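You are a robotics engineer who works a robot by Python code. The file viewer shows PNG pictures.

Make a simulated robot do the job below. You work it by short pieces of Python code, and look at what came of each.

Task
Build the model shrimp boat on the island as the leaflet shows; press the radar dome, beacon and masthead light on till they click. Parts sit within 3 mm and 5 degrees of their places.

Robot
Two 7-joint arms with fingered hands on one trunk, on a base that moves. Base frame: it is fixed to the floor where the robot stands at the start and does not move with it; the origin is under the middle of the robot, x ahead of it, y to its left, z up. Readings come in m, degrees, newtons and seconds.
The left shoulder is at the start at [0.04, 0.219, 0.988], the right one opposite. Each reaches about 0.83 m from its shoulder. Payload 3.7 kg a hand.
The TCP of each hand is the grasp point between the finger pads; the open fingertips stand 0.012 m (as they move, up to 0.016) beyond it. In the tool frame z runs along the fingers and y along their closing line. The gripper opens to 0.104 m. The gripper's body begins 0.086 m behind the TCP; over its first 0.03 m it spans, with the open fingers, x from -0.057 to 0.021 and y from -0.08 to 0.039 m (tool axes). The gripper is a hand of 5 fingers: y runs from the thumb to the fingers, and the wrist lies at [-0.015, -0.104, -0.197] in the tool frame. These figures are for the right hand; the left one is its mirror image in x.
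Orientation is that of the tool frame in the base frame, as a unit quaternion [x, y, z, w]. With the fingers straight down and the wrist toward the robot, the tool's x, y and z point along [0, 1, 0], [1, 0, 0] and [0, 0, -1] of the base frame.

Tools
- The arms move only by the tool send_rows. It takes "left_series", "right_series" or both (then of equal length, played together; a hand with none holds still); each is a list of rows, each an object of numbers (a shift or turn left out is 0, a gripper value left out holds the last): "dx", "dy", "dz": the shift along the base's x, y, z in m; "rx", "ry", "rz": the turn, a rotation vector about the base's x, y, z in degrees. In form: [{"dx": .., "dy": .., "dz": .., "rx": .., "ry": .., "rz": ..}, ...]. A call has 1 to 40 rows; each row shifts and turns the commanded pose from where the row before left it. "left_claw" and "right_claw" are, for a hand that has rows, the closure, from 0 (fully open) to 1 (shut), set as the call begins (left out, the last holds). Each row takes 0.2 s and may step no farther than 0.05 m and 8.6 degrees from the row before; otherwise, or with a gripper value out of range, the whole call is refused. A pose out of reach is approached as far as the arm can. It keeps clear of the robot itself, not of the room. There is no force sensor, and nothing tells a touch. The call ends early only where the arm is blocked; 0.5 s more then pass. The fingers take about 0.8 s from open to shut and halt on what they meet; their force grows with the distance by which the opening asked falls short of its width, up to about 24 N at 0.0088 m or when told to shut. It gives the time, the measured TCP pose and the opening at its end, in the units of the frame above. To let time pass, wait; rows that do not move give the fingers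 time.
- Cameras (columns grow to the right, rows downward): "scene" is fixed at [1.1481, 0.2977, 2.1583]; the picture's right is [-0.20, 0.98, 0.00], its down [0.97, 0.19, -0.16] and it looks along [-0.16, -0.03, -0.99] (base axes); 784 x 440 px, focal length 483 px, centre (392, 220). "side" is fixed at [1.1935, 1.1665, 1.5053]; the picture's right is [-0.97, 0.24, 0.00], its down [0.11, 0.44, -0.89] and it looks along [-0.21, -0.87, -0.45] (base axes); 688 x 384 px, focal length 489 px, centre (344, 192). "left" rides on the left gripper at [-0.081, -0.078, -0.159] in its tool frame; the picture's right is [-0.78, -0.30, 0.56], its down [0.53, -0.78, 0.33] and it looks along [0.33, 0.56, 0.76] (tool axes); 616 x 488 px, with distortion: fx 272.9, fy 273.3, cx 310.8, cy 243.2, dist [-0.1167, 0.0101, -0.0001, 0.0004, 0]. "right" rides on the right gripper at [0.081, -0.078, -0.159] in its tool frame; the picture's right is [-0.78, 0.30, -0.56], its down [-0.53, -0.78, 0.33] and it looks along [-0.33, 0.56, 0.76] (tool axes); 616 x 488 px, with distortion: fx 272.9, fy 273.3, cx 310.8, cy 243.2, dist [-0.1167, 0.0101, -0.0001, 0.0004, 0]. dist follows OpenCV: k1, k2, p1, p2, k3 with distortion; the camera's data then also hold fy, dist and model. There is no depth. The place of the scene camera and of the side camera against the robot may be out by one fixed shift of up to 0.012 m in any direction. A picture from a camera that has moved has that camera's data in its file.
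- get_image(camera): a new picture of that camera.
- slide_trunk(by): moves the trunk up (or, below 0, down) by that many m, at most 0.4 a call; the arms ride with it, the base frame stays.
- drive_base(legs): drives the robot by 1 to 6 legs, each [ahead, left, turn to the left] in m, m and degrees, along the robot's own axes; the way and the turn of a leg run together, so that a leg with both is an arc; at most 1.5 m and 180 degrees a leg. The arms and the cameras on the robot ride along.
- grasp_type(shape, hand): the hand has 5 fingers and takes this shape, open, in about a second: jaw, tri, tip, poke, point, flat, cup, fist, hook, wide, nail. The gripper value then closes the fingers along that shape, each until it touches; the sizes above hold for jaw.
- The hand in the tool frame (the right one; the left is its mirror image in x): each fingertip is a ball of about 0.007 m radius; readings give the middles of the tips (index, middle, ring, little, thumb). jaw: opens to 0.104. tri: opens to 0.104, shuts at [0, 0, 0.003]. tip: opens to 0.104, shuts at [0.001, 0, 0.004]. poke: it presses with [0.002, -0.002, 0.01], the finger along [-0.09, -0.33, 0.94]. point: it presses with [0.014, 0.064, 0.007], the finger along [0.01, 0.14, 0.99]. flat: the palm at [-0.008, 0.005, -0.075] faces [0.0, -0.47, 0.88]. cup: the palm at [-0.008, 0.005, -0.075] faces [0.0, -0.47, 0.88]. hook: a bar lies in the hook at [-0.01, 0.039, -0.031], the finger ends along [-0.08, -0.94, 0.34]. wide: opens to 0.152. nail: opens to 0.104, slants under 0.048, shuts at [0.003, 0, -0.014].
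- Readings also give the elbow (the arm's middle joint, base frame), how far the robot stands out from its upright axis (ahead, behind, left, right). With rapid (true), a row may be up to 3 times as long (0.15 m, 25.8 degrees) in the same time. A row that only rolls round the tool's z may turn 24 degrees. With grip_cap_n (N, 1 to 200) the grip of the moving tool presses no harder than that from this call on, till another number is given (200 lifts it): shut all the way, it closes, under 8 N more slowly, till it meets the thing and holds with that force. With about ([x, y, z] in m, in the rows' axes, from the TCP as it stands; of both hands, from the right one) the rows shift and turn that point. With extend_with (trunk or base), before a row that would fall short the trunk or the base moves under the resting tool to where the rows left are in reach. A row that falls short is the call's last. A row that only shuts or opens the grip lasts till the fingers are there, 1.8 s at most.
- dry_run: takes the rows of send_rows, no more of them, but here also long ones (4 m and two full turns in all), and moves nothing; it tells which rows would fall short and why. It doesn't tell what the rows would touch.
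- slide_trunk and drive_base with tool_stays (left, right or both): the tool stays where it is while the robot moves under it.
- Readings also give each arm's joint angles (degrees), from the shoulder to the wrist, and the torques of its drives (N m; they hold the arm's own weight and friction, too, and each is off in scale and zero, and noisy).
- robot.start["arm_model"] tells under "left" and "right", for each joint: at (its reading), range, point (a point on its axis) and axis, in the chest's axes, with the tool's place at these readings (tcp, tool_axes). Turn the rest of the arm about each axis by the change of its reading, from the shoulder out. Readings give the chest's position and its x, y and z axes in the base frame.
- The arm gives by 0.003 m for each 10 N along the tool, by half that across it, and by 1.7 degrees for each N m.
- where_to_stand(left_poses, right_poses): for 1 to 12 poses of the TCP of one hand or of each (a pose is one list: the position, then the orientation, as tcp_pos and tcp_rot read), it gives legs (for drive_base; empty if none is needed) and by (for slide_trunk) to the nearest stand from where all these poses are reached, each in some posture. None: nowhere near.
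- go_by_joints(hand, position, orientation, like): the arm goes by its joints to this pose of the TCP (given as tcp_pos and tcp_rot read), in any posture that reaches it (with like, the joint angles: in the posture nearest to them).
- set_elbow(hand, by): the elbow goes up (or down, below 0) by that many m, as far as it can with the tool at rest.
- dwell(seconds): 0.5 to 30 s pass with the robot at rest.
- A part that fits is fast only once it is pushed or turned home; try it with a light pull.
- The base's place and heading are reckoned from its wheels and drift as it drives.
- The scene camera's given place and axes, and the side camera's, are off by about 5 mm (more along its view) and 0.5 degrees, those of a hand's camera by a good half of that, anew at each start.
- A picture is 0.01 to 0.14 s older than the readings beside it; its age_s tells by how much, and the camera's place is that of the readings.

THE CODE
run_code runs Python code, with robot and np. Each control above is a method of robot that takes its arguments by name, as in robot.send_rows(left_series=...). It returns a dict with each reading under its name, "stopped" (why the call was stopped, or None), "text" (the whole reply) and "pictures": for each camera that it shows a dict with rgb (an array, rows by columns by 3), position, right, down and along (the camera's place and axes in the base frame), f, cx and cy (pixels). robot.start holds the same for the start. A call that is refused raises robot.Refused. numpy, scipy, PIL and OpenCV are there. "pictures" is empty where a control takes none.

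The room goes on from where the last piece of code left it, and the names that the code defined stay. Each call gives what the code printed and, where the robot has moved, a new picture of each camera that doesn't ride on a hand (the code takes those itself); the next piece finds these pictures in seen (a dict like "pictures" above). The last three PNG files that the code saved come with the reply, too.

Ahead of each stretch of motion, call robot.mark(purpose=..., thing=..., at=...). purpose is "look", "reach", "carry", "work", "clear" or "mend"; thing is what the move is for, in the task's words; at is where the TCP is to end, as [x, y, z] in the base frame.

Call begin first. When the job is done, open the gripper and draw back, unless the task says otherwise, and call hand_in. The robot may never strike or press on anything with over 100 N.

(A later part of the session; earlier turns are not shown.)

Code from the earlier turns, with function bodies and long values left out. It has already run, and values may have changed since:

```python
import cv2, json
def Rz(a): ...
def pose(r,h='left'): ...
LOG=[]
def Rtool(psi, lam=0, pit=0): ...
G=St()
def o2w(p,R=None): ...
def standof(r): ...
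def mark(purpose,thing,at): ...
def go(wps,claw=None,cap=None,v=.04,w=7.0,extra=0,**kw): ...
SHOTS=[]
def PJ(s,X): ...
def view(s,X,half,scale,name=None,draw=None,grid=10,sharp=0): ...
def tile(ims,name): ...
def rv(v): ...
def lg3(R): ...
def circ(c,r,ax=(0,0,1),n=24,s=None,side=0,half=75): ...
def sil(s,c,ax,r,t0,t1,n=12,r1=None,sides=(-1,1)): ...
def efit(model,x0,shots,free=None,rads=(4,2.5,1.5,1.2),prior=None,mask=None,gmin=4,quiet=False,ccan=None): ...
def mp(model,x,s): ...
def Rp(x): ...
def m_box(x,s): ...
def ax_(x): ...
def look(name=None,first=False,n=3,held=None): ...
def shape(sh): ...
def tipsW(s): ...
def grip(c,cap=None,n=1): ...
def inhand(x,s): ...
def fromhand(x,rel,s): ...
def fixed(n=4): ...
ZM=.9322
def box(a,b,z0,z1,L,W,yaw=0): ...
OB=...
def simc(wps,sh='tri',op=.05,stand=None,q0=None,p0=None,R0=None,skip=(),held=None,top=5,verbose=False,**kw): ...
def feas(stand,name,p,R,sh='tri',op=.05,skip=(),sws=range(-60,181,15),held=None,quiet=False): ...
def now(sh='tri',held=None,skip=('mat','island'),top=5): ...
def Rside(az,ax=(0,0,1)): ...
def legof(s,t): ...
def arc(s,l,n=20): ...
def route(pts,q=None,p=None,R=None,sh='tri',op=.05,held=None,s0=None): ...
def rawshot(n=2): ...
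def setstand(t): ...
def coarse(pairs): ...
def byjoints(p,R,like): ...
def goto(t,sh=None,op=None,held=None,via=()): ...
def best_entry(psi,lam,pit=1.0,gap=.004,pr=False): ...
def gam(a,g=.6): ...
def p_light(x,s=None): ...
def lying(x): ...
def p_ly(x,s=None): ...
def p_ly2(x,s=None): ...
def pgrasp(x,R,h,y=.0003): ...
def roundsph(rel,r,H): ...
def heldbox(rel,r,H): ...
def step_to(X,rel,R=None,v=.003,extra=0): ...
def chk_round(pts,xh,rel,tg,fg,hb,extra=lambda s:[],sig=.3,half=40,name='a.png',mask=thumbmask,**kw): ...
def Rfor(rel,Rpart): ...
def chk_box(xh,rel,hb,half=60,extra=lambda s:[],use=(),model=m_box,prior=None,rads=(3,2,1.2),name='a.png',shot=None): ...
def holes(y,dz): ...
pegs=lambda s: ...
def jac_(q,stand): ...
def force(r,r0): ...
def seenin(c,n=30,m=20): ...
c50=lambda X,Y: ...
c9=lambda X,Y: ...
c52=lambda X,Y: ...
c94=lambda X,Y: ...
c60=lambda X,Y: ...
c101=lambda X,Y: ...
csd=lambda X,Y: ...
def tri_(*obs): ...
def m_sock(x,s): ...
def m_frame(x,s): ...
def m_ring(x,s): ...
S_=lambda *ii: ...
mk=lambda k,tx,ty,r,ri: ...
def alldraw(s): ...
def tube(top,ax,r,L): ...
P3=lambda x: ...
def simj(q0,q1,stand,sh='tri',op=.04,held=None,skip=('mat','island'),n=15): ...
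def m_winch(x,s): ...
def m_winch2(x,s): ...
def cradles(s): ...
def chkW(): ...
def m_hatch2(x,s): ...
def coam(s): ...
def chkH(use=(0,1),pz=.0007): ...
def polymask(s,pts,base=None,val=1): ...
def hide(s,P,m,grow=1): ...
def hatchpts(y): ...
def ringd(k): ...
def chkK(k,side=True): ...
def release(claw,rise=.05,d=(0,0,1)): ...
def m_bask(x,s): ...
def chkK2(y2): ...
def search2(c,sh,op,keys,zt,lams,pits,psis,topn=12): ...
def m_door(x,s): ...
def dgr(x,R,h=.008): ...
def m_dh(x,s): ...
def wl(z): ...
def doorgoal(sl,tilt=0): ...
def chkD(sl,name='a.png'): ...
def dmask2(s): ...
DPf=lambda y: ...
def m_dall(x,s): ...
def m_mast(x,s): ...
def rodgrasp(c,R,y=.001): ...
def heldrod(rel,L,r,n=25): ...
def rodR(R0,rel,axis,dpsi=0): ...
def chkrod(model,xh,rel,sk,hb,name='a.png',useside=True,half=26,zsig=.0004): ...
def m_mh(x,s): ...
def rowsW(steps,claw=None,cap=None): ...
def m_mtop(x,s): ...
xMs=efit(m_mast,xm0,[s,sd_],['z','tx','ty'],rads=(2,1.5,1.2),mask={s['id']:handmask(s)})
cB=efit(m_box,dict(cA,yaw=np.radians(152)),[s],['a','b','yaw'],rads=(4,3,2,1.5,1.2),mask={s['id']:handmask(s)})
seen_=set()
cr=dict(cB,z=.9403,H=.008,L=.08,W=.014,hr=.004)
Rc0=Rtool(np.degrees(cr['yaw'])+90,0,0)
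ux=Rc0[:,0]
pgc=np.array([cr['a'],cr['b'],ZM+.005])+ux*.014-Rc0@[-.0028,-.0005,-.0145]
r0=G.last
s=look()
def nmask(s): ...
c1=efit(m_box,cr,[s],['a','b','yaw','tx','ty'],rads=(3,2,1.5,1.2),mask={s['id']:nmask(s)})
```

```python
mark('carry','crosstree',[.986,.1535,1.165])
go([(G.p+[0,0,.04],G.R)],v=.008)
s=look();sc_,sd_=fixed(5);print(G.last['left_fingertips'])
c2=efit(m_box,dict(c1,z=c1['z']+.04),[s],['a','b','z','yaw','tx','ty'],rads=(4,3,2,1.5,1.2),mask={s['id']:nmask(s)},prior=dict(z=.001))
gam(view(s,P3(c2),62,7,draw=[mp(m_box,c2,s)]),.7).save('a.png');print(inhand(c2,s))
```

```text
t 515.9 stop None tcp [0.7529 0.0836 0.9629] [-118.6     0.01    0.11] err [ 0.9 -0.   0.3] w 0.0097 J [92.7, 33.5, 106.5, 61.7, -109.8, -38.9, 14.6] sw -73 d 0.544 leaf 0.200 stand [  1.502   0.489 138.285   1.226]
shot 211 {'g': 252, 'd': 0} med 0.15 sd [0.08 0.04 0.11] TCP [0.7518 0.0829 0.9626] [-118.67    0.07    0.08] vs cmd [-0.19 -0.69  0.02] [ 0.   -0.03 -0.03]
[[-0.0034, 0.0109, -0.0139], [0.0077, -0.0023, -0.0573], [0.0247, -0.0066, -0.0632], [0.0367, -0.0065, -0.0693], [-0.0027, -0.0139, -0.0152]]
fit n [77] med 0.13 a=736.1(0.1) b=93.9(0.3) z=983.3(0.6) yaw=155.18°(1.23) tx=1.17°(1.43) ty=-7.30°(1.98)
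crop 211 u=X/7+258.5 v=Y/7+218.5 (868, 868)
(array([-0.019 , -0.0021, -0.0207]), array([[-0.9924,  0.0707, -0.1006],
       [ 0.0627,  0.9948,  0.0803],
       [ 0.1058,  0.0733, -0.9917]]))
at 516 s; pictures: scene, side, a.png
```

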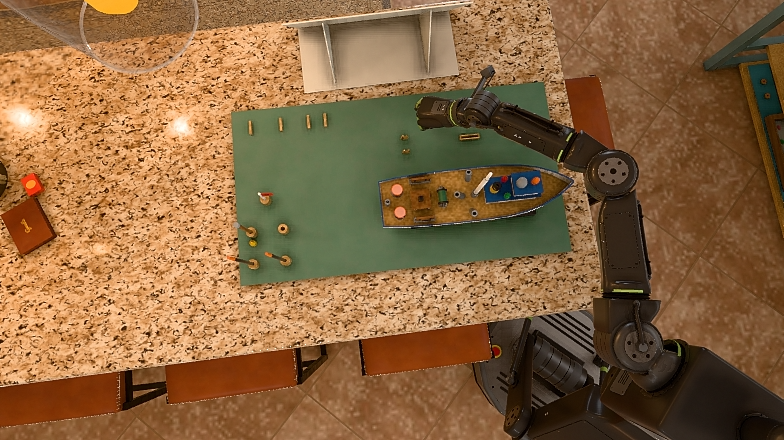

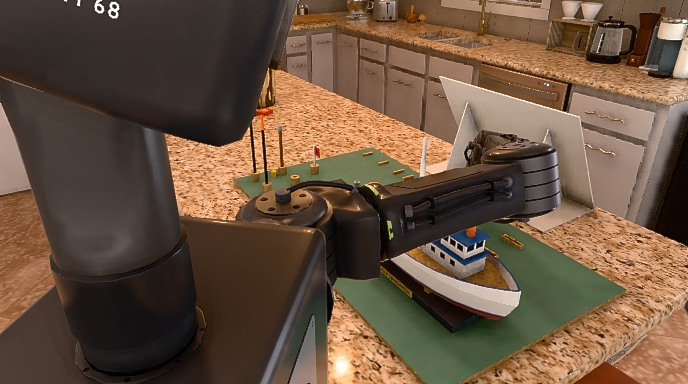

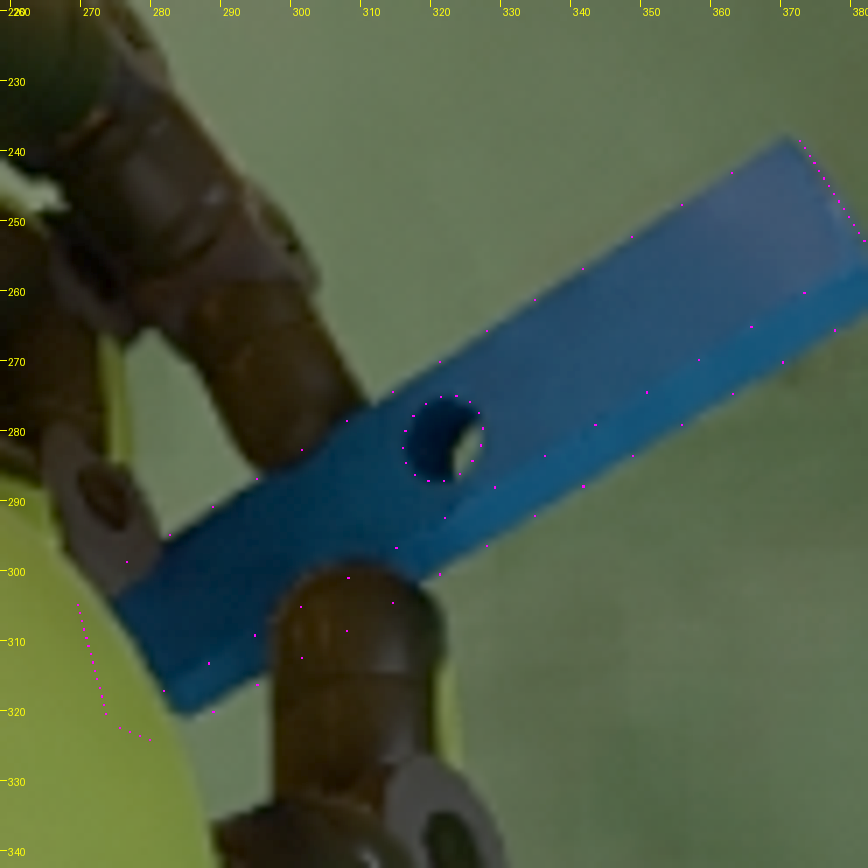

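```python
c1=efit(m_box,cr,[SHOTS[210]],['a','b','yaw'],rads=(3,2,1.5,1.2),mask={210:nmask(SHOTS[210])})
relC=inhand(c1,SHOTS[210]);print(relC);OB.pop('cross')
heldC=np.array([np.r_[relC[0]+relC[1]@[t,0,-.004],.008] for t in np.linspace(-.036,.036,9)])
hbC=np.array([relC[0]+relC[1]@[i*.04,j*.007,k] for i in(-1,1) for j in(-1,1) for k in(0,-.008)])
mtop=P3(xMs)+ax_(xMs)*xMs['L'];print(mtop)
for yawc in (180,0):
    Rg=Rfor(relC,Rz(yawc).as_matrix());pg_=mtop+[0,0,.012]-Rg@relC[0];print(yawc,pg_,Rg[:,1])
    for stt in [standof(G.last),(1.70,.15,125,1.221),(1.70,-.118,102,1.221),(1.70,-.2,105,1.221)]:
        feas(stt,str(np.round(stt,2)),pg_,Rg,'nail',.01,skip=('mat','island'),sws=range(-120,61,15))
```

```text
fit n [77] med 0.20 a=736.6(0.1) b=92.8(0.1) yaw=151.85°(0.28)
(array([-0.0179, -0.0007, -0.0177]), array([[-1.    ,  0.0085,  0.0008],
       [ 0.0085,  1.    ,  0.0017],
       [-0.0007,  0.0017, -1.    ]]))
[0.969  0.1536 1.2126]
180 [0.9868 0.1528 1.2069] [-0.0085 -1.      0.0017]
[  1.5    0.49 138.28   1.23] d 0.382 sw [-120] [60] best -105 31 mast 173 [  96.    8.   59.  110. -112.  -79.    7.] | hand mast/thumb 11 funnel/thumb 127 dome/thumb 130
[  1.7    0.15 125.     1.22] d 0.565 sw [-120] [-75] best -90 16 mast 171 [ 107.    6.   80.   52. -136.  -99.   74.] | hand mast/thumb 11 funnel/thumb 127 dome/thumb 130
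[  1.7   -0.12 102.     1.22] OUT d=0.637
[  1.7   -0.2  105.     1.22] OUT d=0.698
0 [0.9511 0.1545 1.2069] [0.0085 1.     0.0017]
[  1.5    0.49 138.28   1.23] d 0.526 sw [-30] [-15] best -15 8 mast 164 [ 162.   35.   97.   69. -141. -103. -138.] | hand mast/thumb 11 dome/index 125 funnel/index 126
[  1.7    0.15 125.     1.22] d 0.592 sw [-60] [60] best -15 19 mast 165 [ 137.   39.  128.   36. -129.  -93.  -95.] | hand mast/thumb 11 dome/index 125 funnel/index 126
[  1.7   -0.12 102.     1.22] d 0.599 sw [-120] [60] best -30 28 mast 169 [ 133.   43.  114.   31. -115.  -87.  -80.] | hand mast/thumb 11 dome/index 125 funnel/index 126
[  1.7   -0.2  105.     1.22] OUT d=0.633
at 516 s; pictures: none, as the robot has not moved
```

```python
RgC=Rfor(relC,Rz(180).as_matrix());pgC=mtop+[0,0,.008]-RgC@relC[0]   # bottom level with mast top
Rmid=lambda t:rv(lg3(RgC@G.R.T)*t)@G.R
wp=[(G.p+[.01,.015,.07],Rmid(.1)),(np.array([.82,.14,1.16]),Rmid(.5)),(pgC+[-.075,0,.028],Rmid(.9)),(pgC+[-.02,0,.024],RgC),(pgC+[0,0,.009],RgC)]
q,_,_=simc(wp,sh='nail',op=.01,held=heldC,skip=('mat','island'),v=.035,verbose=True)
simc([(pgC+[0,0,-.039],RgC)],sh='nail',op=.025,q0=q,p0=pgC+[0,0,.009],R0=RgC,skip=('mat','island'));
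```

```text
0 [0.753 0.086 0.98 ] [  93.   33.  104.   61. -111.  -41.   17.] -74
1 [0.758 0.093 1.014] [  97.   31.  101.   64. -113.  -44.   17.] -75
2 [0.765 0.102 1.046] [ 100.   28.   97.   67. -114.  -47.   19.] -75
3 [0.775 0.112 1.078] [ 103.   25.   93.   70. -116.  -51.   21.] -77
4 [0.789 0.124 1.109] [ 105.   21.   89.   73. -118.  -55.   22.] -78
5 [0.805 0.134 1.139] [ 107.   18.   86.   76. -120.  -58.   24.] -79
6 [0.824 0.141 1.165] [ 109.   15.   83.   79. -123.  -61.   25.] -80
7 [0.847 0.146 1.192] [ 111.   13.   79.   82. -125.  -65.   26.] -81
8 [0.875 0.151 1.217] [ 113.   10.   76.   86. -128.  -67.   26.] -82
9 [0.906 0.153 1.231] [ 113.    7.   73.   91. -129.  -69.   25.] -83
10 [0.94  0.153 1.23 ] [ 114.    4.   72.   98. -130.  -67.   23.] -83
11 [0.973 0.153 1.224] [ 114.    1.   71.  105. -130.  -65.   20.] -82
12 [0.987 0.153 1.212] [ 113.    0.   72.  110. -129.  -62.   18.] -81
rows 13 margin [ 56.  23.  43.  34.  34.  46. 146.] dmax 0.546 end q [ 113.    0.   72.  110. -129.  -62.   18.] sw -81 | mast/held@12 5.0 wholder/ring@0 53.8 h_door1/held@0 54.6 beacon/fore@0 59.7 dome/fore@0 64.8
rows 2 margin [ 58.  23.  69.  30.  37.  56. 155.] dmax 0.374 end q [ 110.   -0.   78.  114. -124.  -57.   17.] sw -80 | mast/thumb@0 13.9 funnel/thumb@1 83.1 dome/thumb@1 91.6 whroof/thumb@1 102.0 green/thumb@1 104.7
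at 516 s; pictures: none, as the robot has not moved
```

```python
mark('carry','crosstree',pgC+[0,0,-.0385])
go(wp,v=.035)
r00=G.last
s=look(held=hbC);sc_,sd_=fixed(5)
y0=fromhand(c1,relC,s)
a_=gam(view(s,P3(y0),(62,50),7,draw=[mp(m_box,y0,s),mp(m_mast,xMs,s)]),.8)
b_=gam(view(sd_,mtop,(30,35),10,draw=[mp(m_box,y0,sd_),mp(m_mast,xMs,sd_)]),1);tile([a_,b_],'a.png');print(P3(y0)-mtop,np.degrees([y0['yaw'],y0['tx'],y0['ty']]))
```

```text
t 519.1 stop None tcp [0.9866 0.1543 1.2115] [-90.33   0.21   0.15] err [-0.2  1.6 -0.4] w 0.0097 J [113.7, -0.2, 71.0, 110.2, -129.4, -62.4, 17.0] sw -81 d 0.382 leaf 0.446 stand [  1.502   0.489 138.281   1.225]
shot 212 {'g': 186, 'd': 29} med 0.13 sd [0.2  0.12 0.23] TCP [0.9874 0.1539 1.212 ] [-90.35   0.09   0.24] vs cmd [0.59 1.14 0.08] [-0.14 -0.05  0.14]
crop 212 u=X/7+259.5 v=Y/7+230.5 (868, 700)
crop side* u=X/10+394.5 v=Y/10+101.5 (600, 700)
[0.0006 0.0011 0.0171] [-179.8586   -0.1426   -0.0479]
at 519 s; pictures: scene, side, a.png
```

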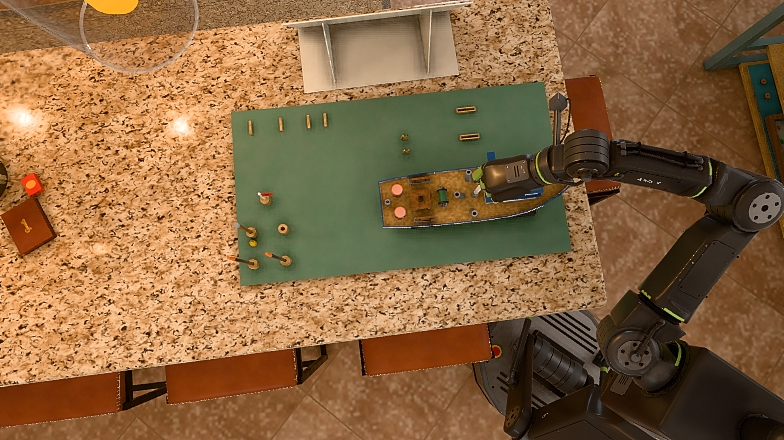

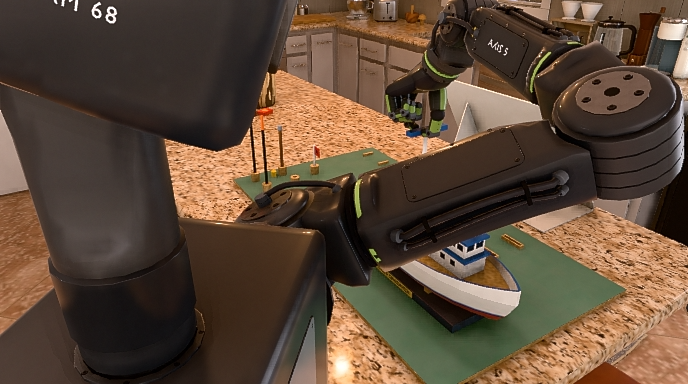

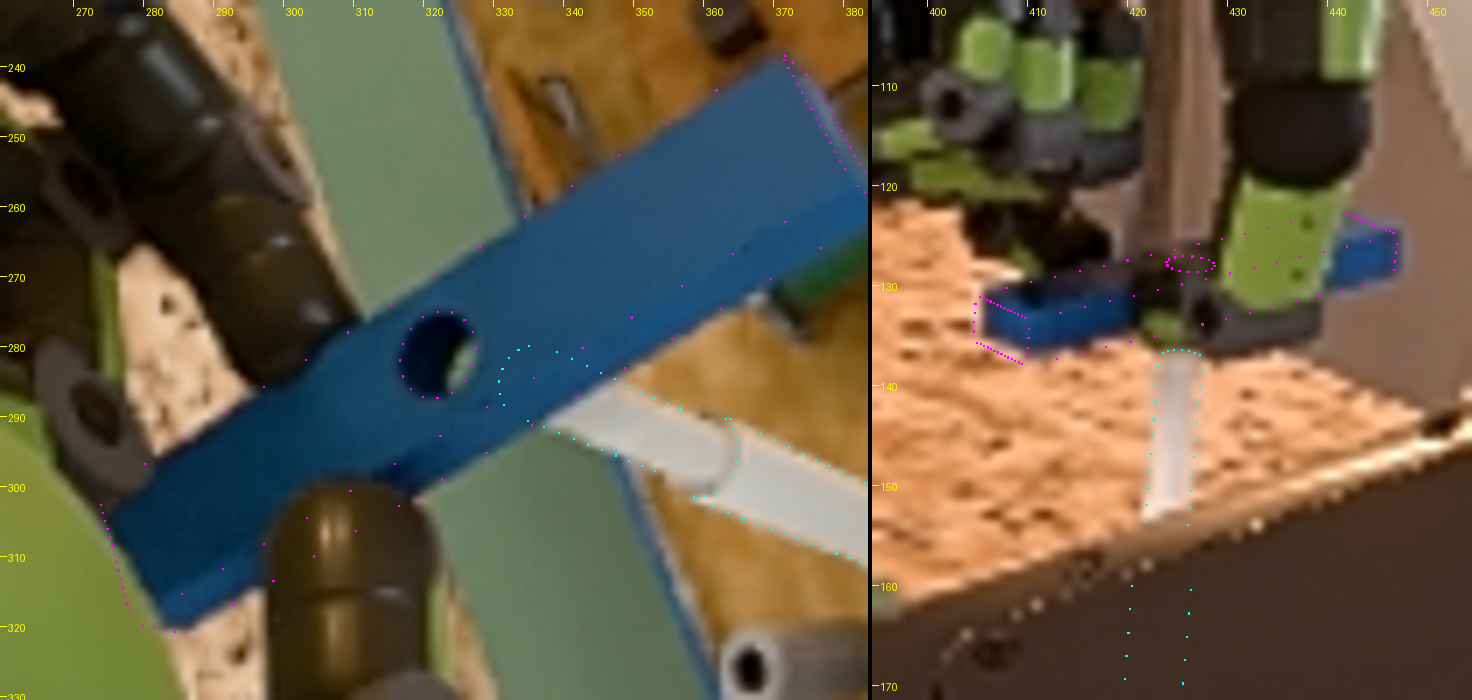

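```python
def m_cr(x,s):
    o=m_box(x,s)
    return o[:-1] if 'dist' not in s else o
def m_mv(x,s):
    ax=ax_(x);c=P3(x)
    if 'dist' in s: return sil(s,c,ax,x['r'],.04,x['Ls']-.004,26)+sil(s,c,ax,x['r2'],x['Ls']+.008,x['L']-.002,14)+[circ(c+ax*x['Ls'],x['r'],ax,20,s,1,70)]
    return sil(s,c,ax,x['r2'],x['Ls']+.014,x['L']-.006,14)
def crpts(y): return np.array([P3(y)+Rp(y)@[i*.04,j*.007,k] for i in(-1,1) for j in(-1,1) for k in(0,-.008)])
def chkC(name='a.png'):
    s=look(held=hbC);sd=fixed(6)[1];y0=fromhand(c1,relC,s)
    u=PJ(sd,P3(y0))[0];ms=np.ones(sd['rgb'].shape[:2],np.uint8);ms[:int(u[1]+14),int(u[0]-9):int(u[0]+17)]=0;ms[:int(u[1]+3),:int(u[0])]=0
    y=efit(m_cr,y0,[s,sd],['a','b','z','yaw','tx','ty'],rads=(2,1.5,1.2),mask={s['id']:nmask(s),sd['id']:ms},prior=dict(a=.001,b=.001,z=.001,yaw=.02,tx=.03,ty=.03))
    mm=efit(m_mv,xMs,[s,sd],['tx','ty'],rads=(2,1.5,1.2),mask={s['id']:hide(s,crpts(y),nmask(s))},prior=dict(tx=.005,ty=.005))
    top=P3(mm)+ax_(mm)*mm['L']
    for nm,k in(('rigid',y0),('fit',y)): print(nm,'hole bottom - mast top',np.round((P3(k)-Rp(k)[:,2]*.008-top)*1e3,2),np.round(np.degrees([k['yaw'],k['tx'],k['ty']]),1))
    a_=gam(view(s,P3(y0)+[0,0,-.005],(62,50),7,draw=[mp(m_box,y,s),mp(m_mast,mm,s)]),.8)
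    b_=gam(view(sd,P3(y0),(26,30),11,draw=[mp(m_box,y,sd),mp(m_mast,mm,sd)]),1);tile([a_,b_],name);print('top',top);return y,mm,s
y,mm,s=chkC()
```

```text
shot 213 {'g': 233, 'd': 39} med 0.07 sd [0.15 0.11 0.14] TCP [0.9874 0.1539 1.212 ] [-90.34   0.09   0.24] vs cmd [-0.02  0.02  0.  ] [-0. -0.  0.]
fit n [75, 50] med 0.13 a=969.1(0.1) b=155.3(0.1) z=1230.6(0.2) yaw=-179.61°(0.24) tx=2.34°(0.96) ty=-1.32°(0.25)
fit n [79, 27] med 0.12 tx=-0.38°(0.04) ty=-0.03°(0.04)
rigid hole bottom - mast top [0.64 1.11 9.06] [-179.9   -0.1   -0.1]
fit hole bottom - mast top [ 0.44  1.95 10.  ] [-179.6    2.3   -1.3]
crop 213 u=X/7+263.5 v=Y/7+231.5 (868, 700)
crop side* u=X/11+399.5 v=Y/11+96.5 (572, 660)
top [0.9689 0.1536 1.2126]
at 519 s; pictures: a.png
```

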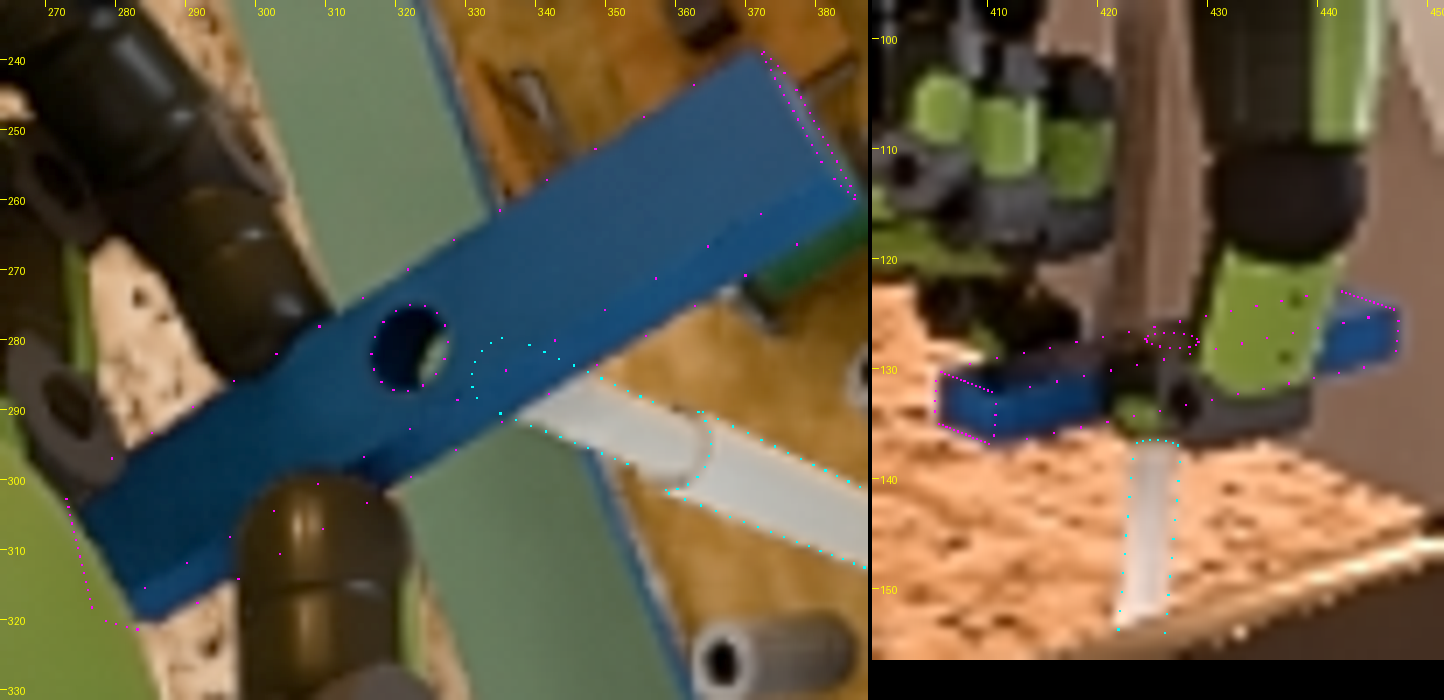

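```python
go([(G.p+[-.0004,-.0012,-.0075],G.R)],v=.0025)
y,mm,s=chkC()
```

```text
t 520.4 stop None tcp [0.9874 0.1538 1.2039] [-90.23   0.21   0.15] err [ 0.4  1.1 -0.6] w 0.0097 J [113.1, 0.1, 71.8, 110.8, -128.5, -61.6, 16.8] sw -81 d 0.380 leaf 0.442 stand [  1.503   0.489 138.27    1.225]
shot 214 {'g': 234, 'd': 38} med 0.09 sd [0.15 0.11 0.15] TCP [0.9872 0.1527 1.2047] [-90.31   0.14   0.19] vs cmd [ 0.22 -0.01  0.21] [ 0.05 -0.05  0.04]
fit n [75, 55] med 0.13 a=969.0(0.1) b=153.9(0.1) z=1223.0(0.2) yaw=-179.51°(0.24) tx=2.41°(1.14) ty=-1.31°(0.25)
fit n [74, 28] med 0.14 tx=-0.37°(0.04) ty=-0.03°(0.03)
rigid hole bottom - mast top [ 0.45 -0.09  1.76] [-179.8   -0.1   -0.1]
fit hole bottom - mast top [0.26 0.61 2.44] [-179.5    2.4   -1.3]
crop 214 u=X/7+263.5 v=Y/7+231.5 (868, 700)
crop side* u=X/11+398.5 v=Y/11+100.5 (572, 660)
top [0.9689 0.1536 1.2126]
at 520 s; pictures: scene, side, a.png
```

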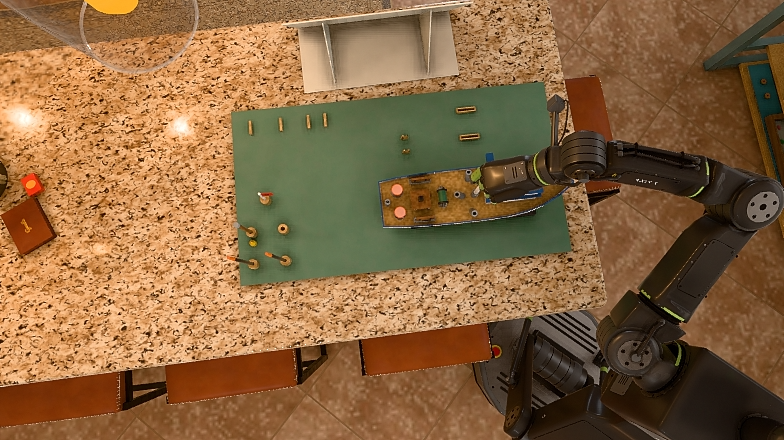

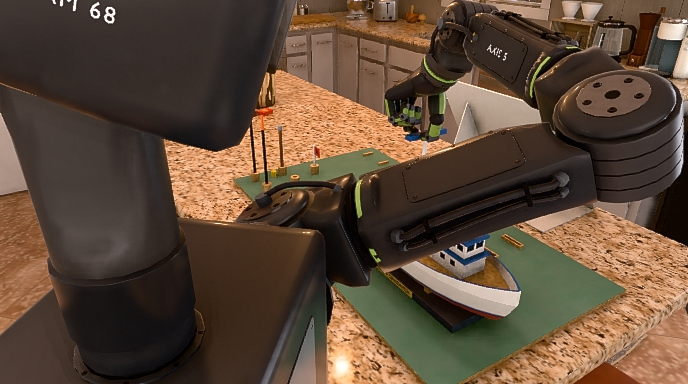

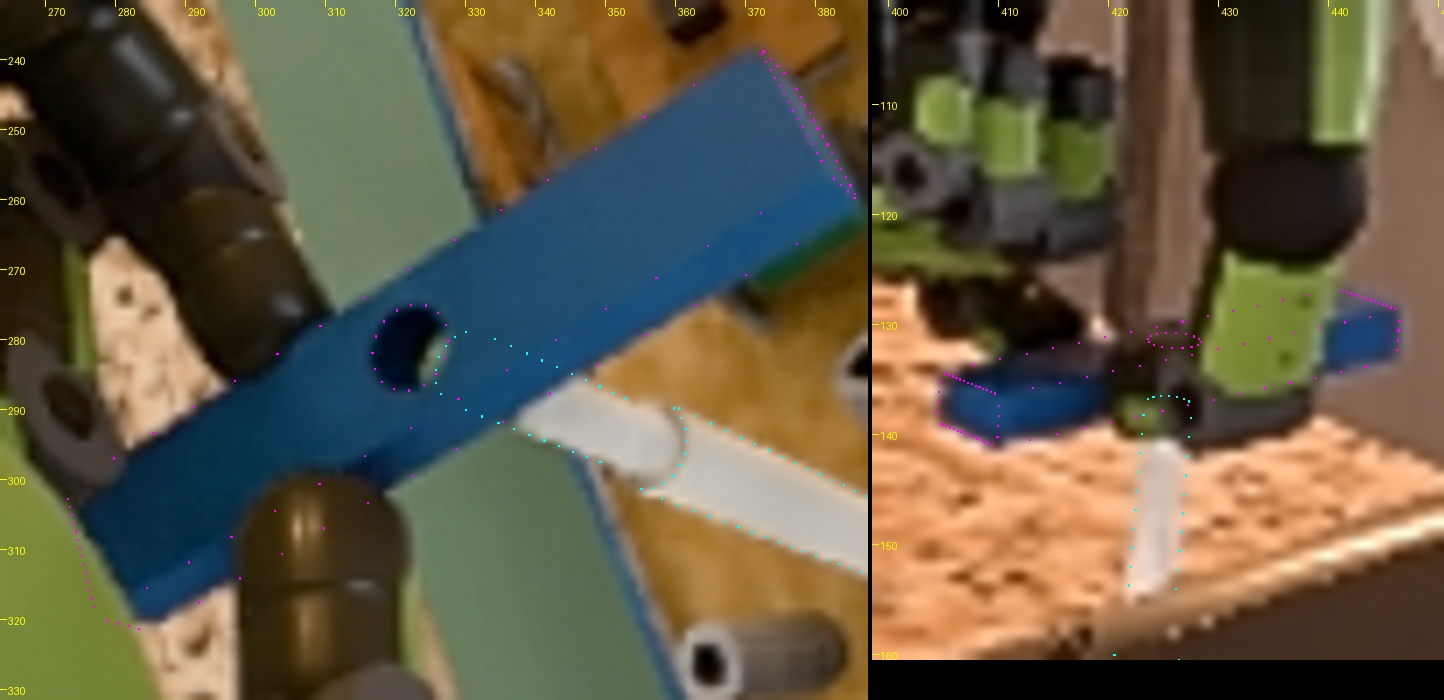

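```python
rowsW([(-.0003,-.0002,-.0007),(0,0,-.001),(0,0,-.001),(0,0,-.0013),(0,0,-.0015)])
y,mm,s=chkC();print(force(G.last,r00))
```

```text
t 521.7 stop None tcp [0.9861 0.1521 1.2003] [-90.24   0.21   0.15] err [-0.9 -0.4  1.1] w 0.0087 J [112.7, 0.1, 72.2, 111.3, -127.9, -61.1, 16.7] sw -81 d 0.378 leaf 0.441 stand [  1.503   0.489 138.261   1.225]
shot 215 {'g': 234, 'd': 39} med 0.08 sd [0.15 0.1  0.15] TCP [0.9872 0.1525 1.2004] [-90.3    0.16   0.22] vs cmd [0.26 0.   1.21] [-0.03 -0.02  0.  ]
fit n [72, 54] med 0.16 a=969.0(0.1) b=154.6(0.1) z=1218.6(0.2) yaw=-183.49°(0.24) tx=4.58°(1.19) ty=-0.22°(0.28)
fit n [71, 26] med 0.15 tx=-0.96°(0.04) ty=-0.11°(0.04)
rigid hole bottom - mast top [ 0.68 -2.21 -2.51] [-179.8   -0.1   -0.1]
fit hole bottom - mast top [ 0.42 -0.28 -1.89] [-183.5    4.6   -0.2]
crop 215 u=X/7+263.5 v=Y/7+231.5 (868, 700)
crop side* u=X/11+398.5 v=Y/11+103.5 (572, 660)
top [0.9686 0.1555 1.2126]
(array([1.3, 1.8, 0.5]), np.float64(-0.2))
at 522 s; pictures: scene, side, a.png
```

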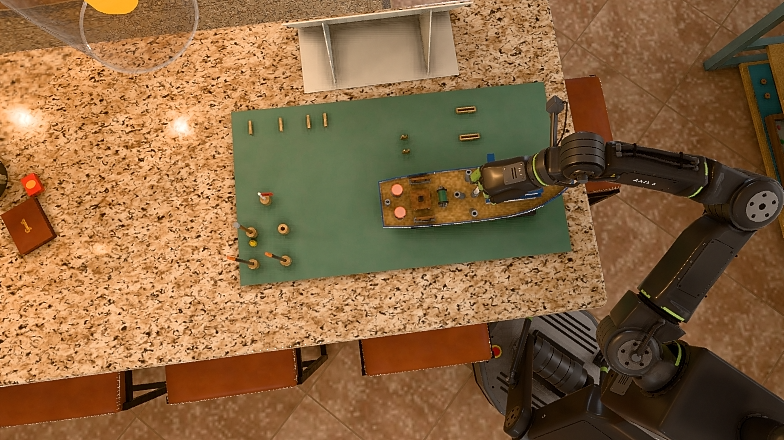

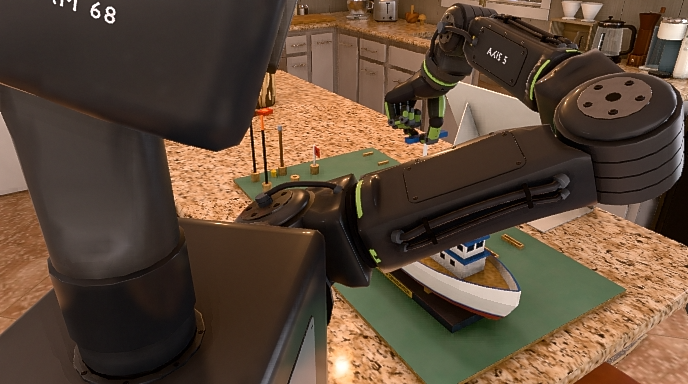

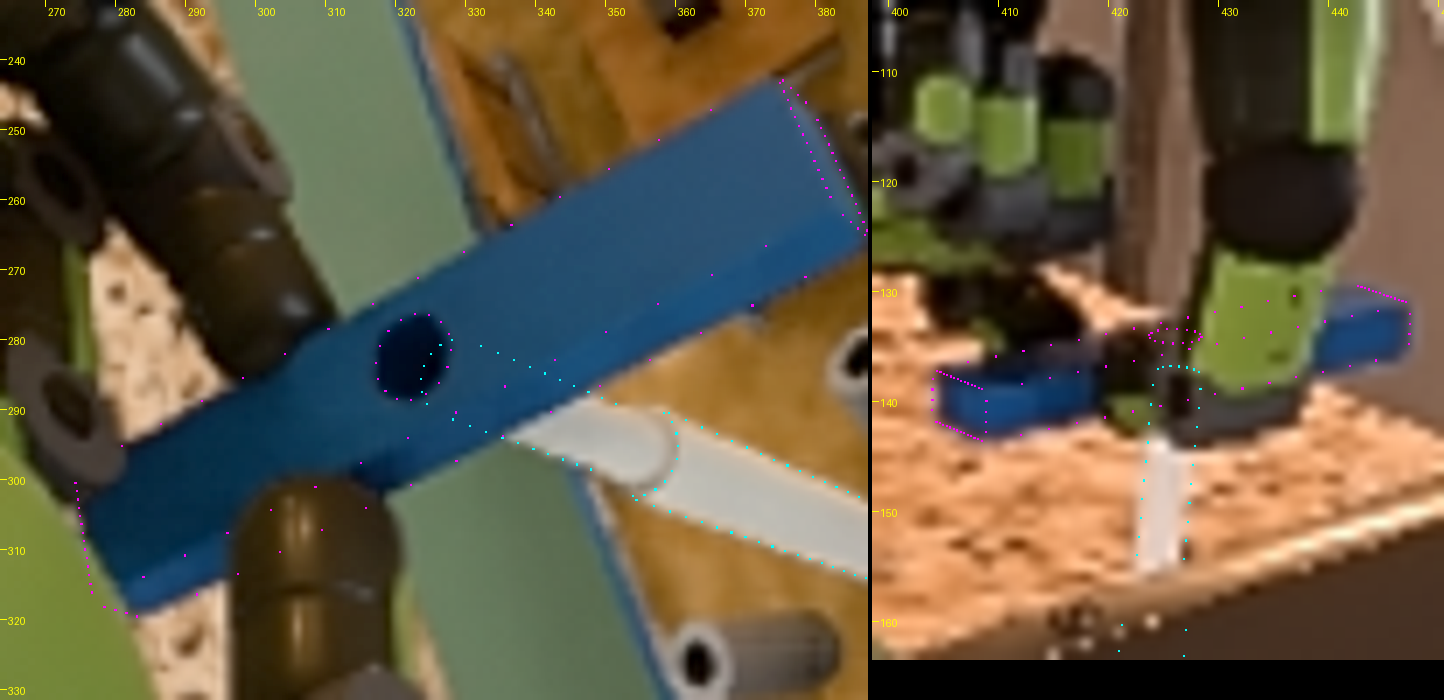

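```python
c1=dict(y);relC=inhand(c1,s)
hc=P3(y)-Rp(y)[:,2]*.007;dR=rv([np.radians(-3.5),0,0])@rv([0,0,np.radians(3.5)])
Rn=dR@G.R;pn=np.array([.969,.1535,hc[2]-.005])+dR@(G.p-hc)
go([(pn,Rn)],v=.002,w=1.2)
y,mm,s=chkC();print(force(G.last,r00))
```

```text
t 523.7 stop None tcp [0.9873 0.1499 1.1946] [-86.75  -0.02   3.49] err [ 0.1 -1.3 -0.9] w 0.0087 J [109.4, -0.6, 72.5, 111.8, -128.7, -60.0, 21.7] sw -84 d 0.375 leaf 0.431 stand [  1.503   0.489 138.264   1.224]
shot 216 {'g': 253, 'd': 37} med 0.09 sd [0.14 0.1  0.14] TCP [0.9872 0.1502 1.1943] [-86.76  -0.02   3.4 ] vs cmd [-0.12 -1.05 -1.28] [0.32 0.01 0.03]
fit n [70, 57] med 0.10 a=969.0(0.1) b=152.4(0.1) z=1212.6(0.1) yaw=-180.03°(0.23) tx=1.38°(1.03) ty=-0.20°(0.22)
fit n [69, 27] med 0.18 tx=-0.42°(0.05) ty=-0.18°(0.04)
rigid hole bottom - mast top [ 0.48 -1.39 -8.19] [-180.     1.4    0.1]
fit hole bottom - mast top [ 0.67 -1.2  -8.03] [-180.     1.4   -0.2]
crop 216 u=X/7+263.5 v=Y/7+233.5 (868, 700)
crop side* u=X/11+397.5 v=Y/11+106.5 (572, 660)
top [0.9684 0.1538 1.2126]
(array([2.4, 0.8, 1.9]), np.float64(1.0))
at 524 s; pictures: scene, side, a.png
```

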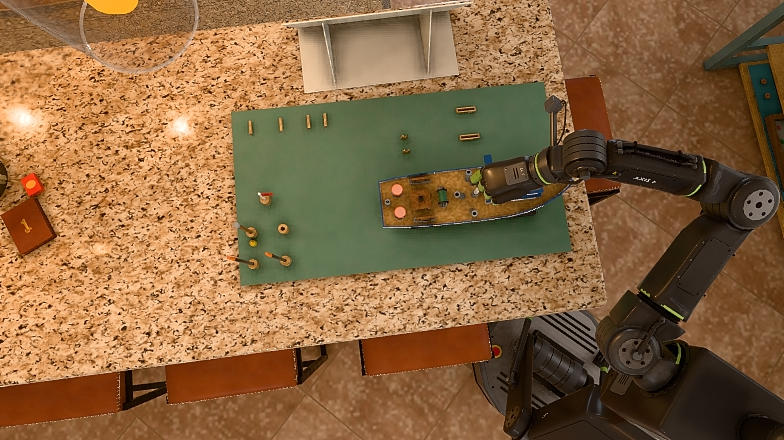

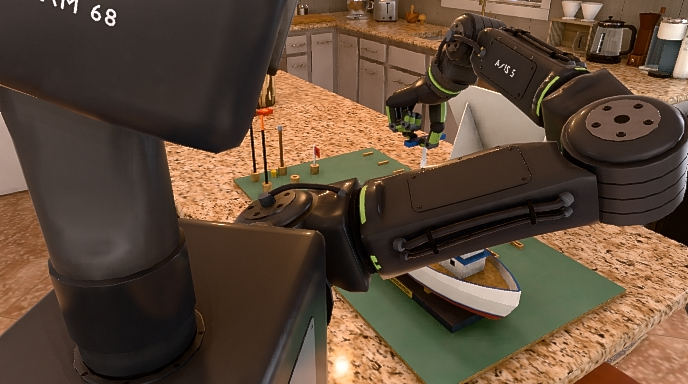

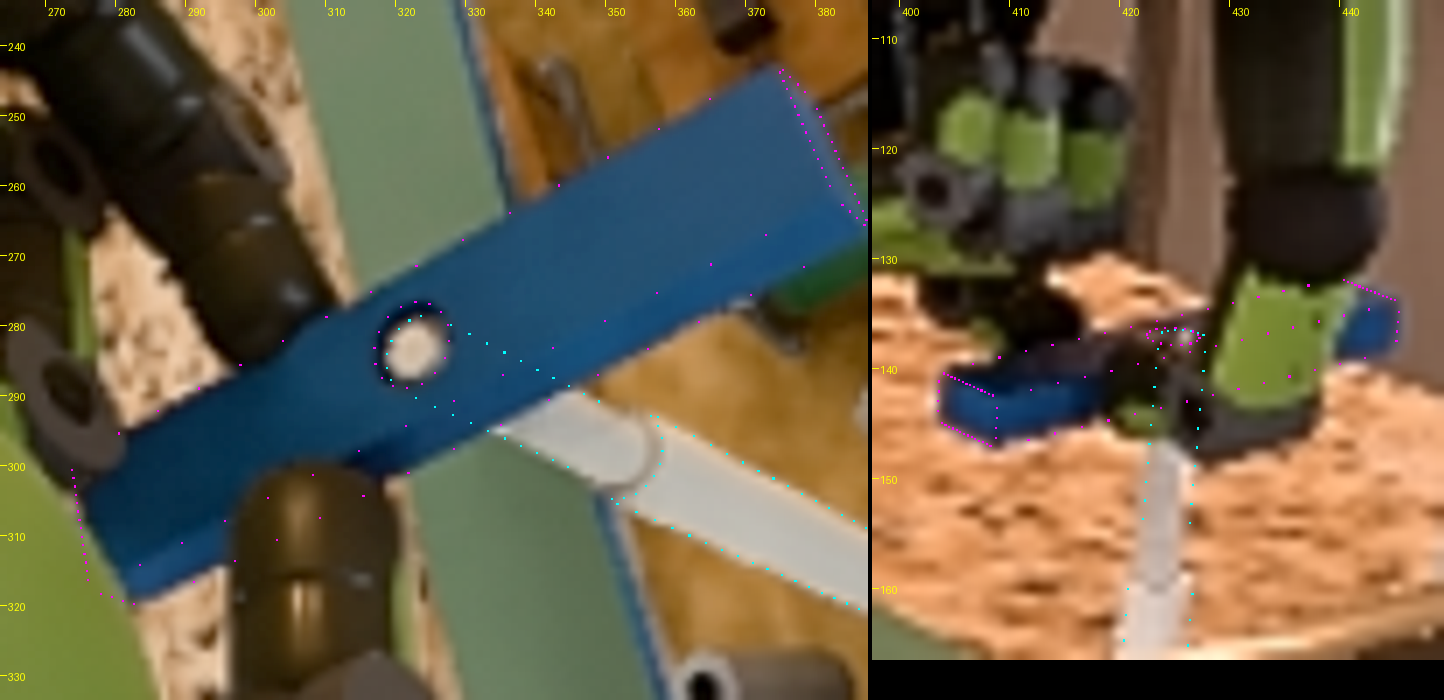

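```python
r0=G.last
rowsW([(0,.0003,-.003),(0,.0002,-.006),(0,0,-.007),(0,0,-.007),(0,0,-.004),(0,0,-.002),(0,0,-.0012)])
s=look(held=hbC);sd_=fixed(6)[1];y0=fromhand(c1,relC,s)
mk=nmask(s);cv2.line(mk,(322,283),(295,272),0,18)
y=efit(m_box,y0,[s],['a','b','z','yaw','tx','ty'],rads=(2,1.5,1.2),mask={s['id']:mk},prior=dict(a=.0005,b=.0005,z=.0005,yaw=.02,tx=.02,ty=.02))
print(P3(y0),force(G.last,r0))
a_=gam(view(s,P3(y0)+[0,0,-.005],(62,50),7,draw=[mp(m_box,y,s),mp(m_mast,xMs,s)]),.8)
b_=gam(view(sd_,P3(y0),(26,30),11,draw=[mp(m_box,y,sd_),mp(m_mast,xMs,sd_)]),1);tile([a_,b_],'a.png')
```

```text
t 525.4 stop None tcp [0.9864 0.1515 1.1642] [-86.74  -0.15   3.58] err [-0.8  0.8  0.1] w 0.0088 J [106.6, -0.8, 75.8, 114.6, -124.8, -57.1, 21.4] sw -84 d 0.364 leaf 0.420 stand [  1.503   0.489 138.268   1.224]
shot 217 {'g': 275, 'd': 65} med 0.09 sd [0.1  0.07 0.12] TCP [0.9871 0.1505 1.1647] [-86.78  -0.07   3.72] vs cmd [-0.01 -0.23  0.69] [-0.32  0.03 -0.02]
fit n [48] med 0.16 a=968.8(0.1) b=153.9(0.3) z=1182.9(0.5) yaw=-177.32°(0.33) tx=-8.61°(1.54) ty=-1.17°(0.66)
[0.9689 0.1526 1.1829] (array([ 0.3, -2. , -2.1]), np.float64(-1.9))
crop 217 u=X/7+263.5 v=Y/7+233.5 (868, 700)
crop side* u=X/11+396.5 v=Y/11+122.5 (572, 660)
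at 525 s; pictures: scene, side, a.png
```

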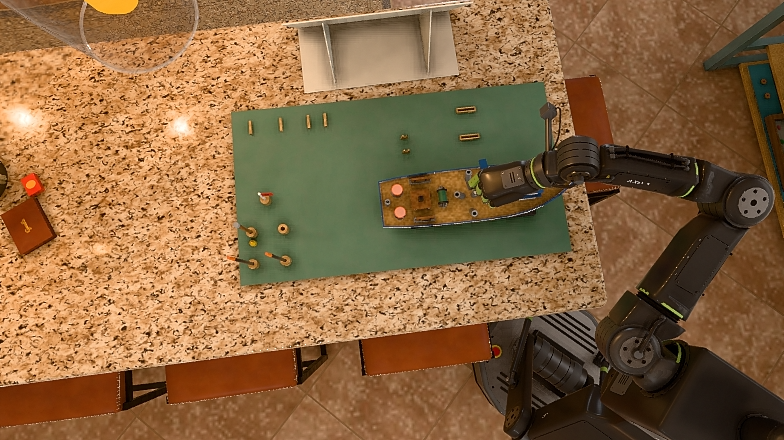

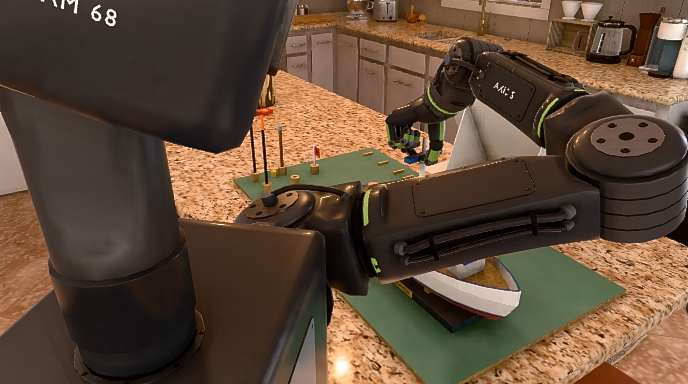

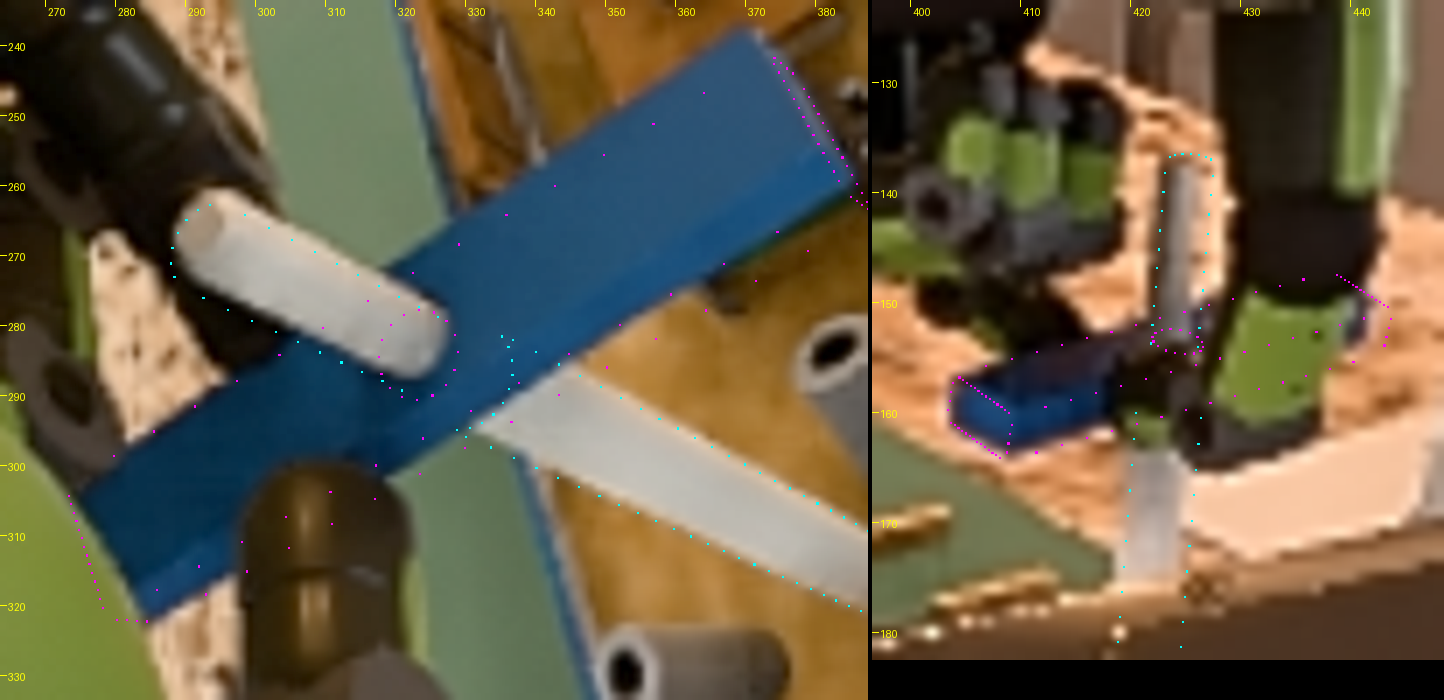

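```python
mk=nmask(s);cv2.line(mk,(320,281),(295,268),0,18)
ya=dict(y0,yaw=y0['yaw']+np.radians(5),b=.1515)
u=PJ(sd_,P3(y0))[0];ms=np.ones(sd_['rgb'].shape[:2],np.uint8);ms[:int(u[1]+14),int(u[0]-7):int(u[0]+18)]=0;ms[:int(u[1]+3),:int(u[0])]=0
y=efit(m_box,ya,[s,sd_],['a','b','z','yaw','tx','ty'],rads=(3,2,1.5,1.2),mask={s['id']:mk,sd_['id']:ms},prior=dict(a=.001,b=.001,z=.001,yaw=.05,tx=.03,ty=.03))
def m_mv2(x,s):
    ax=ax_(x);c=P3(x)
    if 'dist' in s: return sil(s,c,ax,x['r'],.04,x['Ls']-.02,26)+sil(s,c,ax,x['r2'],x['Ls']+.012,x['L']-.002,14)+[circ(c+ax*x['L'],x['r2'],ax,14,s,-1,60)]
    return sil(s,c,ax,x['r2'],x['Ls']+.014,x['L']-.003,14)+[circ(c+ax*x['L'],x['r2'],ax,14,s,-1,60)]
mm=efit(m_mv2,dict(xMs,tx=.005),[s,sd_],['z','tx','ty'],rads=(2,1.5,1.2));print(P3(mm)+ax_(mm)*.154)
a_=gam(view(s,P3(y0)+[0,0,-.005],(62,50),7,draw=[mp(m_box,y,s),mp(m_mast,mm,s)]),.8)
b_=gam(view(sd_,P3(y0),(26,30),11,draw=[mp(m_box,y,sd_),mp(m_mast,mm,sd_)]),1);tile([a_,b_],'a.png')
```

```text
fit n [61, 47] med 0.11 a=968.9(0.1) b=151.6(0.2) z=1183.2(0.2) yaw=-174.41°(0.29) tx=0.09°(1.40) ty=-0.73°(0.37)
fit n [86, 35] med 0.12 z=1023.2(0.2) tx=0.18°(0.05) ty=0.04°(0.04)
[0.9691 0.1519 1.1772]
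crop 217 u=X/7+263.5 v=Y/7+233.5 (868, 700)
crop side* u=X/11+396.5 v=Y/11+122.5 (572, 660)
at 525 s; pictures: a.png
```

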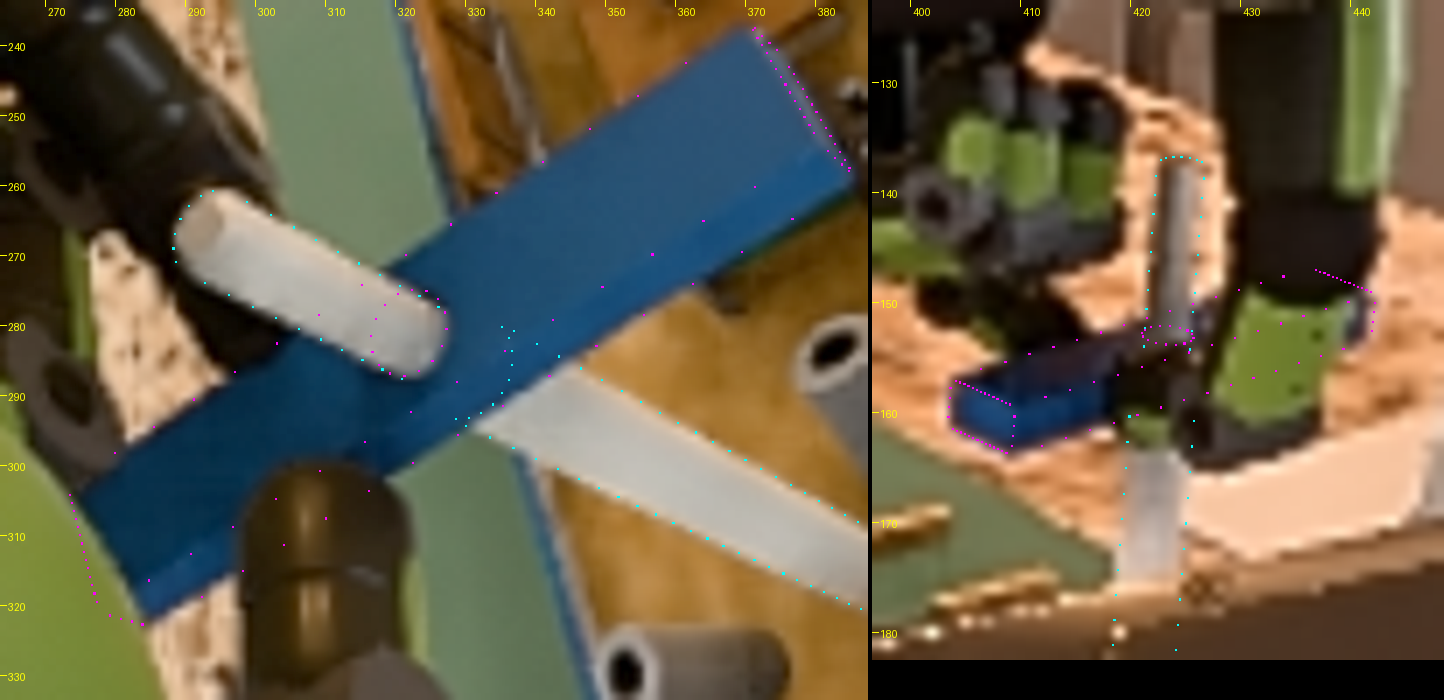

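```python
c1=dict(y);relC=inhand(c1,s)
hc=P3(y);dR=rv([0,0,np.radians(-5.4)])
Rn=dR@G.R;pn=np.array([.969,.1522,hc[2]-.0012])+dR@(G.p-hc)
go([(pn,Rn)],v=.002,w=1.5)
def chkC2(rigid=True,y0=None):
    global mm
    s=look(held=hbC);sd=fixed(6)[1];y0=fromhand(c1,relC,s) if rigid else y0
    mk=nmask(s);uu=PJ(s,np.array([P3(y0),P3(y0)+[0,0,.03]]));cv2.line(mk,tuple(int(v) for v in uu[0]),tuple(int(v) for v in uu[1]),0,18)
    u=PJ(sd,P3(y0))[0];ms=np.ones(sd['rgb'].shape[:2],np.uint8);ms[:int(u[1]+14),int(u[0]-7):int(u[0]+18)]=0;ms[:int(u[1]+3),:int(u[0])]=0
    y=efit(m_box,y0,[s,sd],['a','b','z','yaw','tx','ty'],rads=(3,2,1.5,1.2),mask={s['id']:mk,sd['id']:ms},prior=dict(a=.001,b=.001,z=.001,yaw=.05,tx=.03,ty=.03))
    mm=efit(m_mv2,mm,[s,sd],['z','tx','ty'],rads=(2,1.5,1.2))
    a_=gam(view(s,P3(y0)+[0,0,-.005],(62,50),7,draw=[mp(m_box,y,s),mp(m_mast,mm,s)]),.8)
    b_=gam(view(sd,P3(y0),(26,30),11,draw=[mp(m_box,y,sd),mp(m_mast,mm,sd)]),1);tile([a_,b_],'a.png');return y,s
y,s=chkC2();print(force(G.last,r0))
```

```text
t 526.9 stop None tcp [0.9866 0.1492 1.1636] [-92.2   -0.11   3.68] err [-0.5 -0.1  0.1] w 0.0088 J [108.0, -1.4, 76.6, 116.8, -121.1, -54.0, 13.8] sw -82 d 0.354 leaf 0.428 stand [  1.503   0.489 138.261   1.225]
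shot 218 {'g': 282, 'd': 71} med 0.07 sd [0.1  0.07 0.11] TCP [0.9866 0.1496 1.1631] [-92.18  -0.12   3.53] vs cmd [-0.48  0.25 -0.44] [ 0.19  0.04 -0.  ]
fit n [58, 53] med 0.10 a=968.5(0.1) b=152.2(0.1) z=1181.4(0.2) yaw=-179.57°(0.25) tx=0.43°(0.98) ty=-1.02°(0.25)
fit n [86, 35] med 0.16 z=1022.9(0.3) tx=-0.06°(0.05) ty=-0.01°(0.04)
crop 218 u=X/7+263.5 v=Y/7+232.5 (868, 700)
crop side* u=X/11+396.5 v=Y/11+122.5 (572, 660)
(array([ 0.4, -1.4, -0.9]), np.float64(-0.9))
at 527 s; pictures: scene, side, a.png
```

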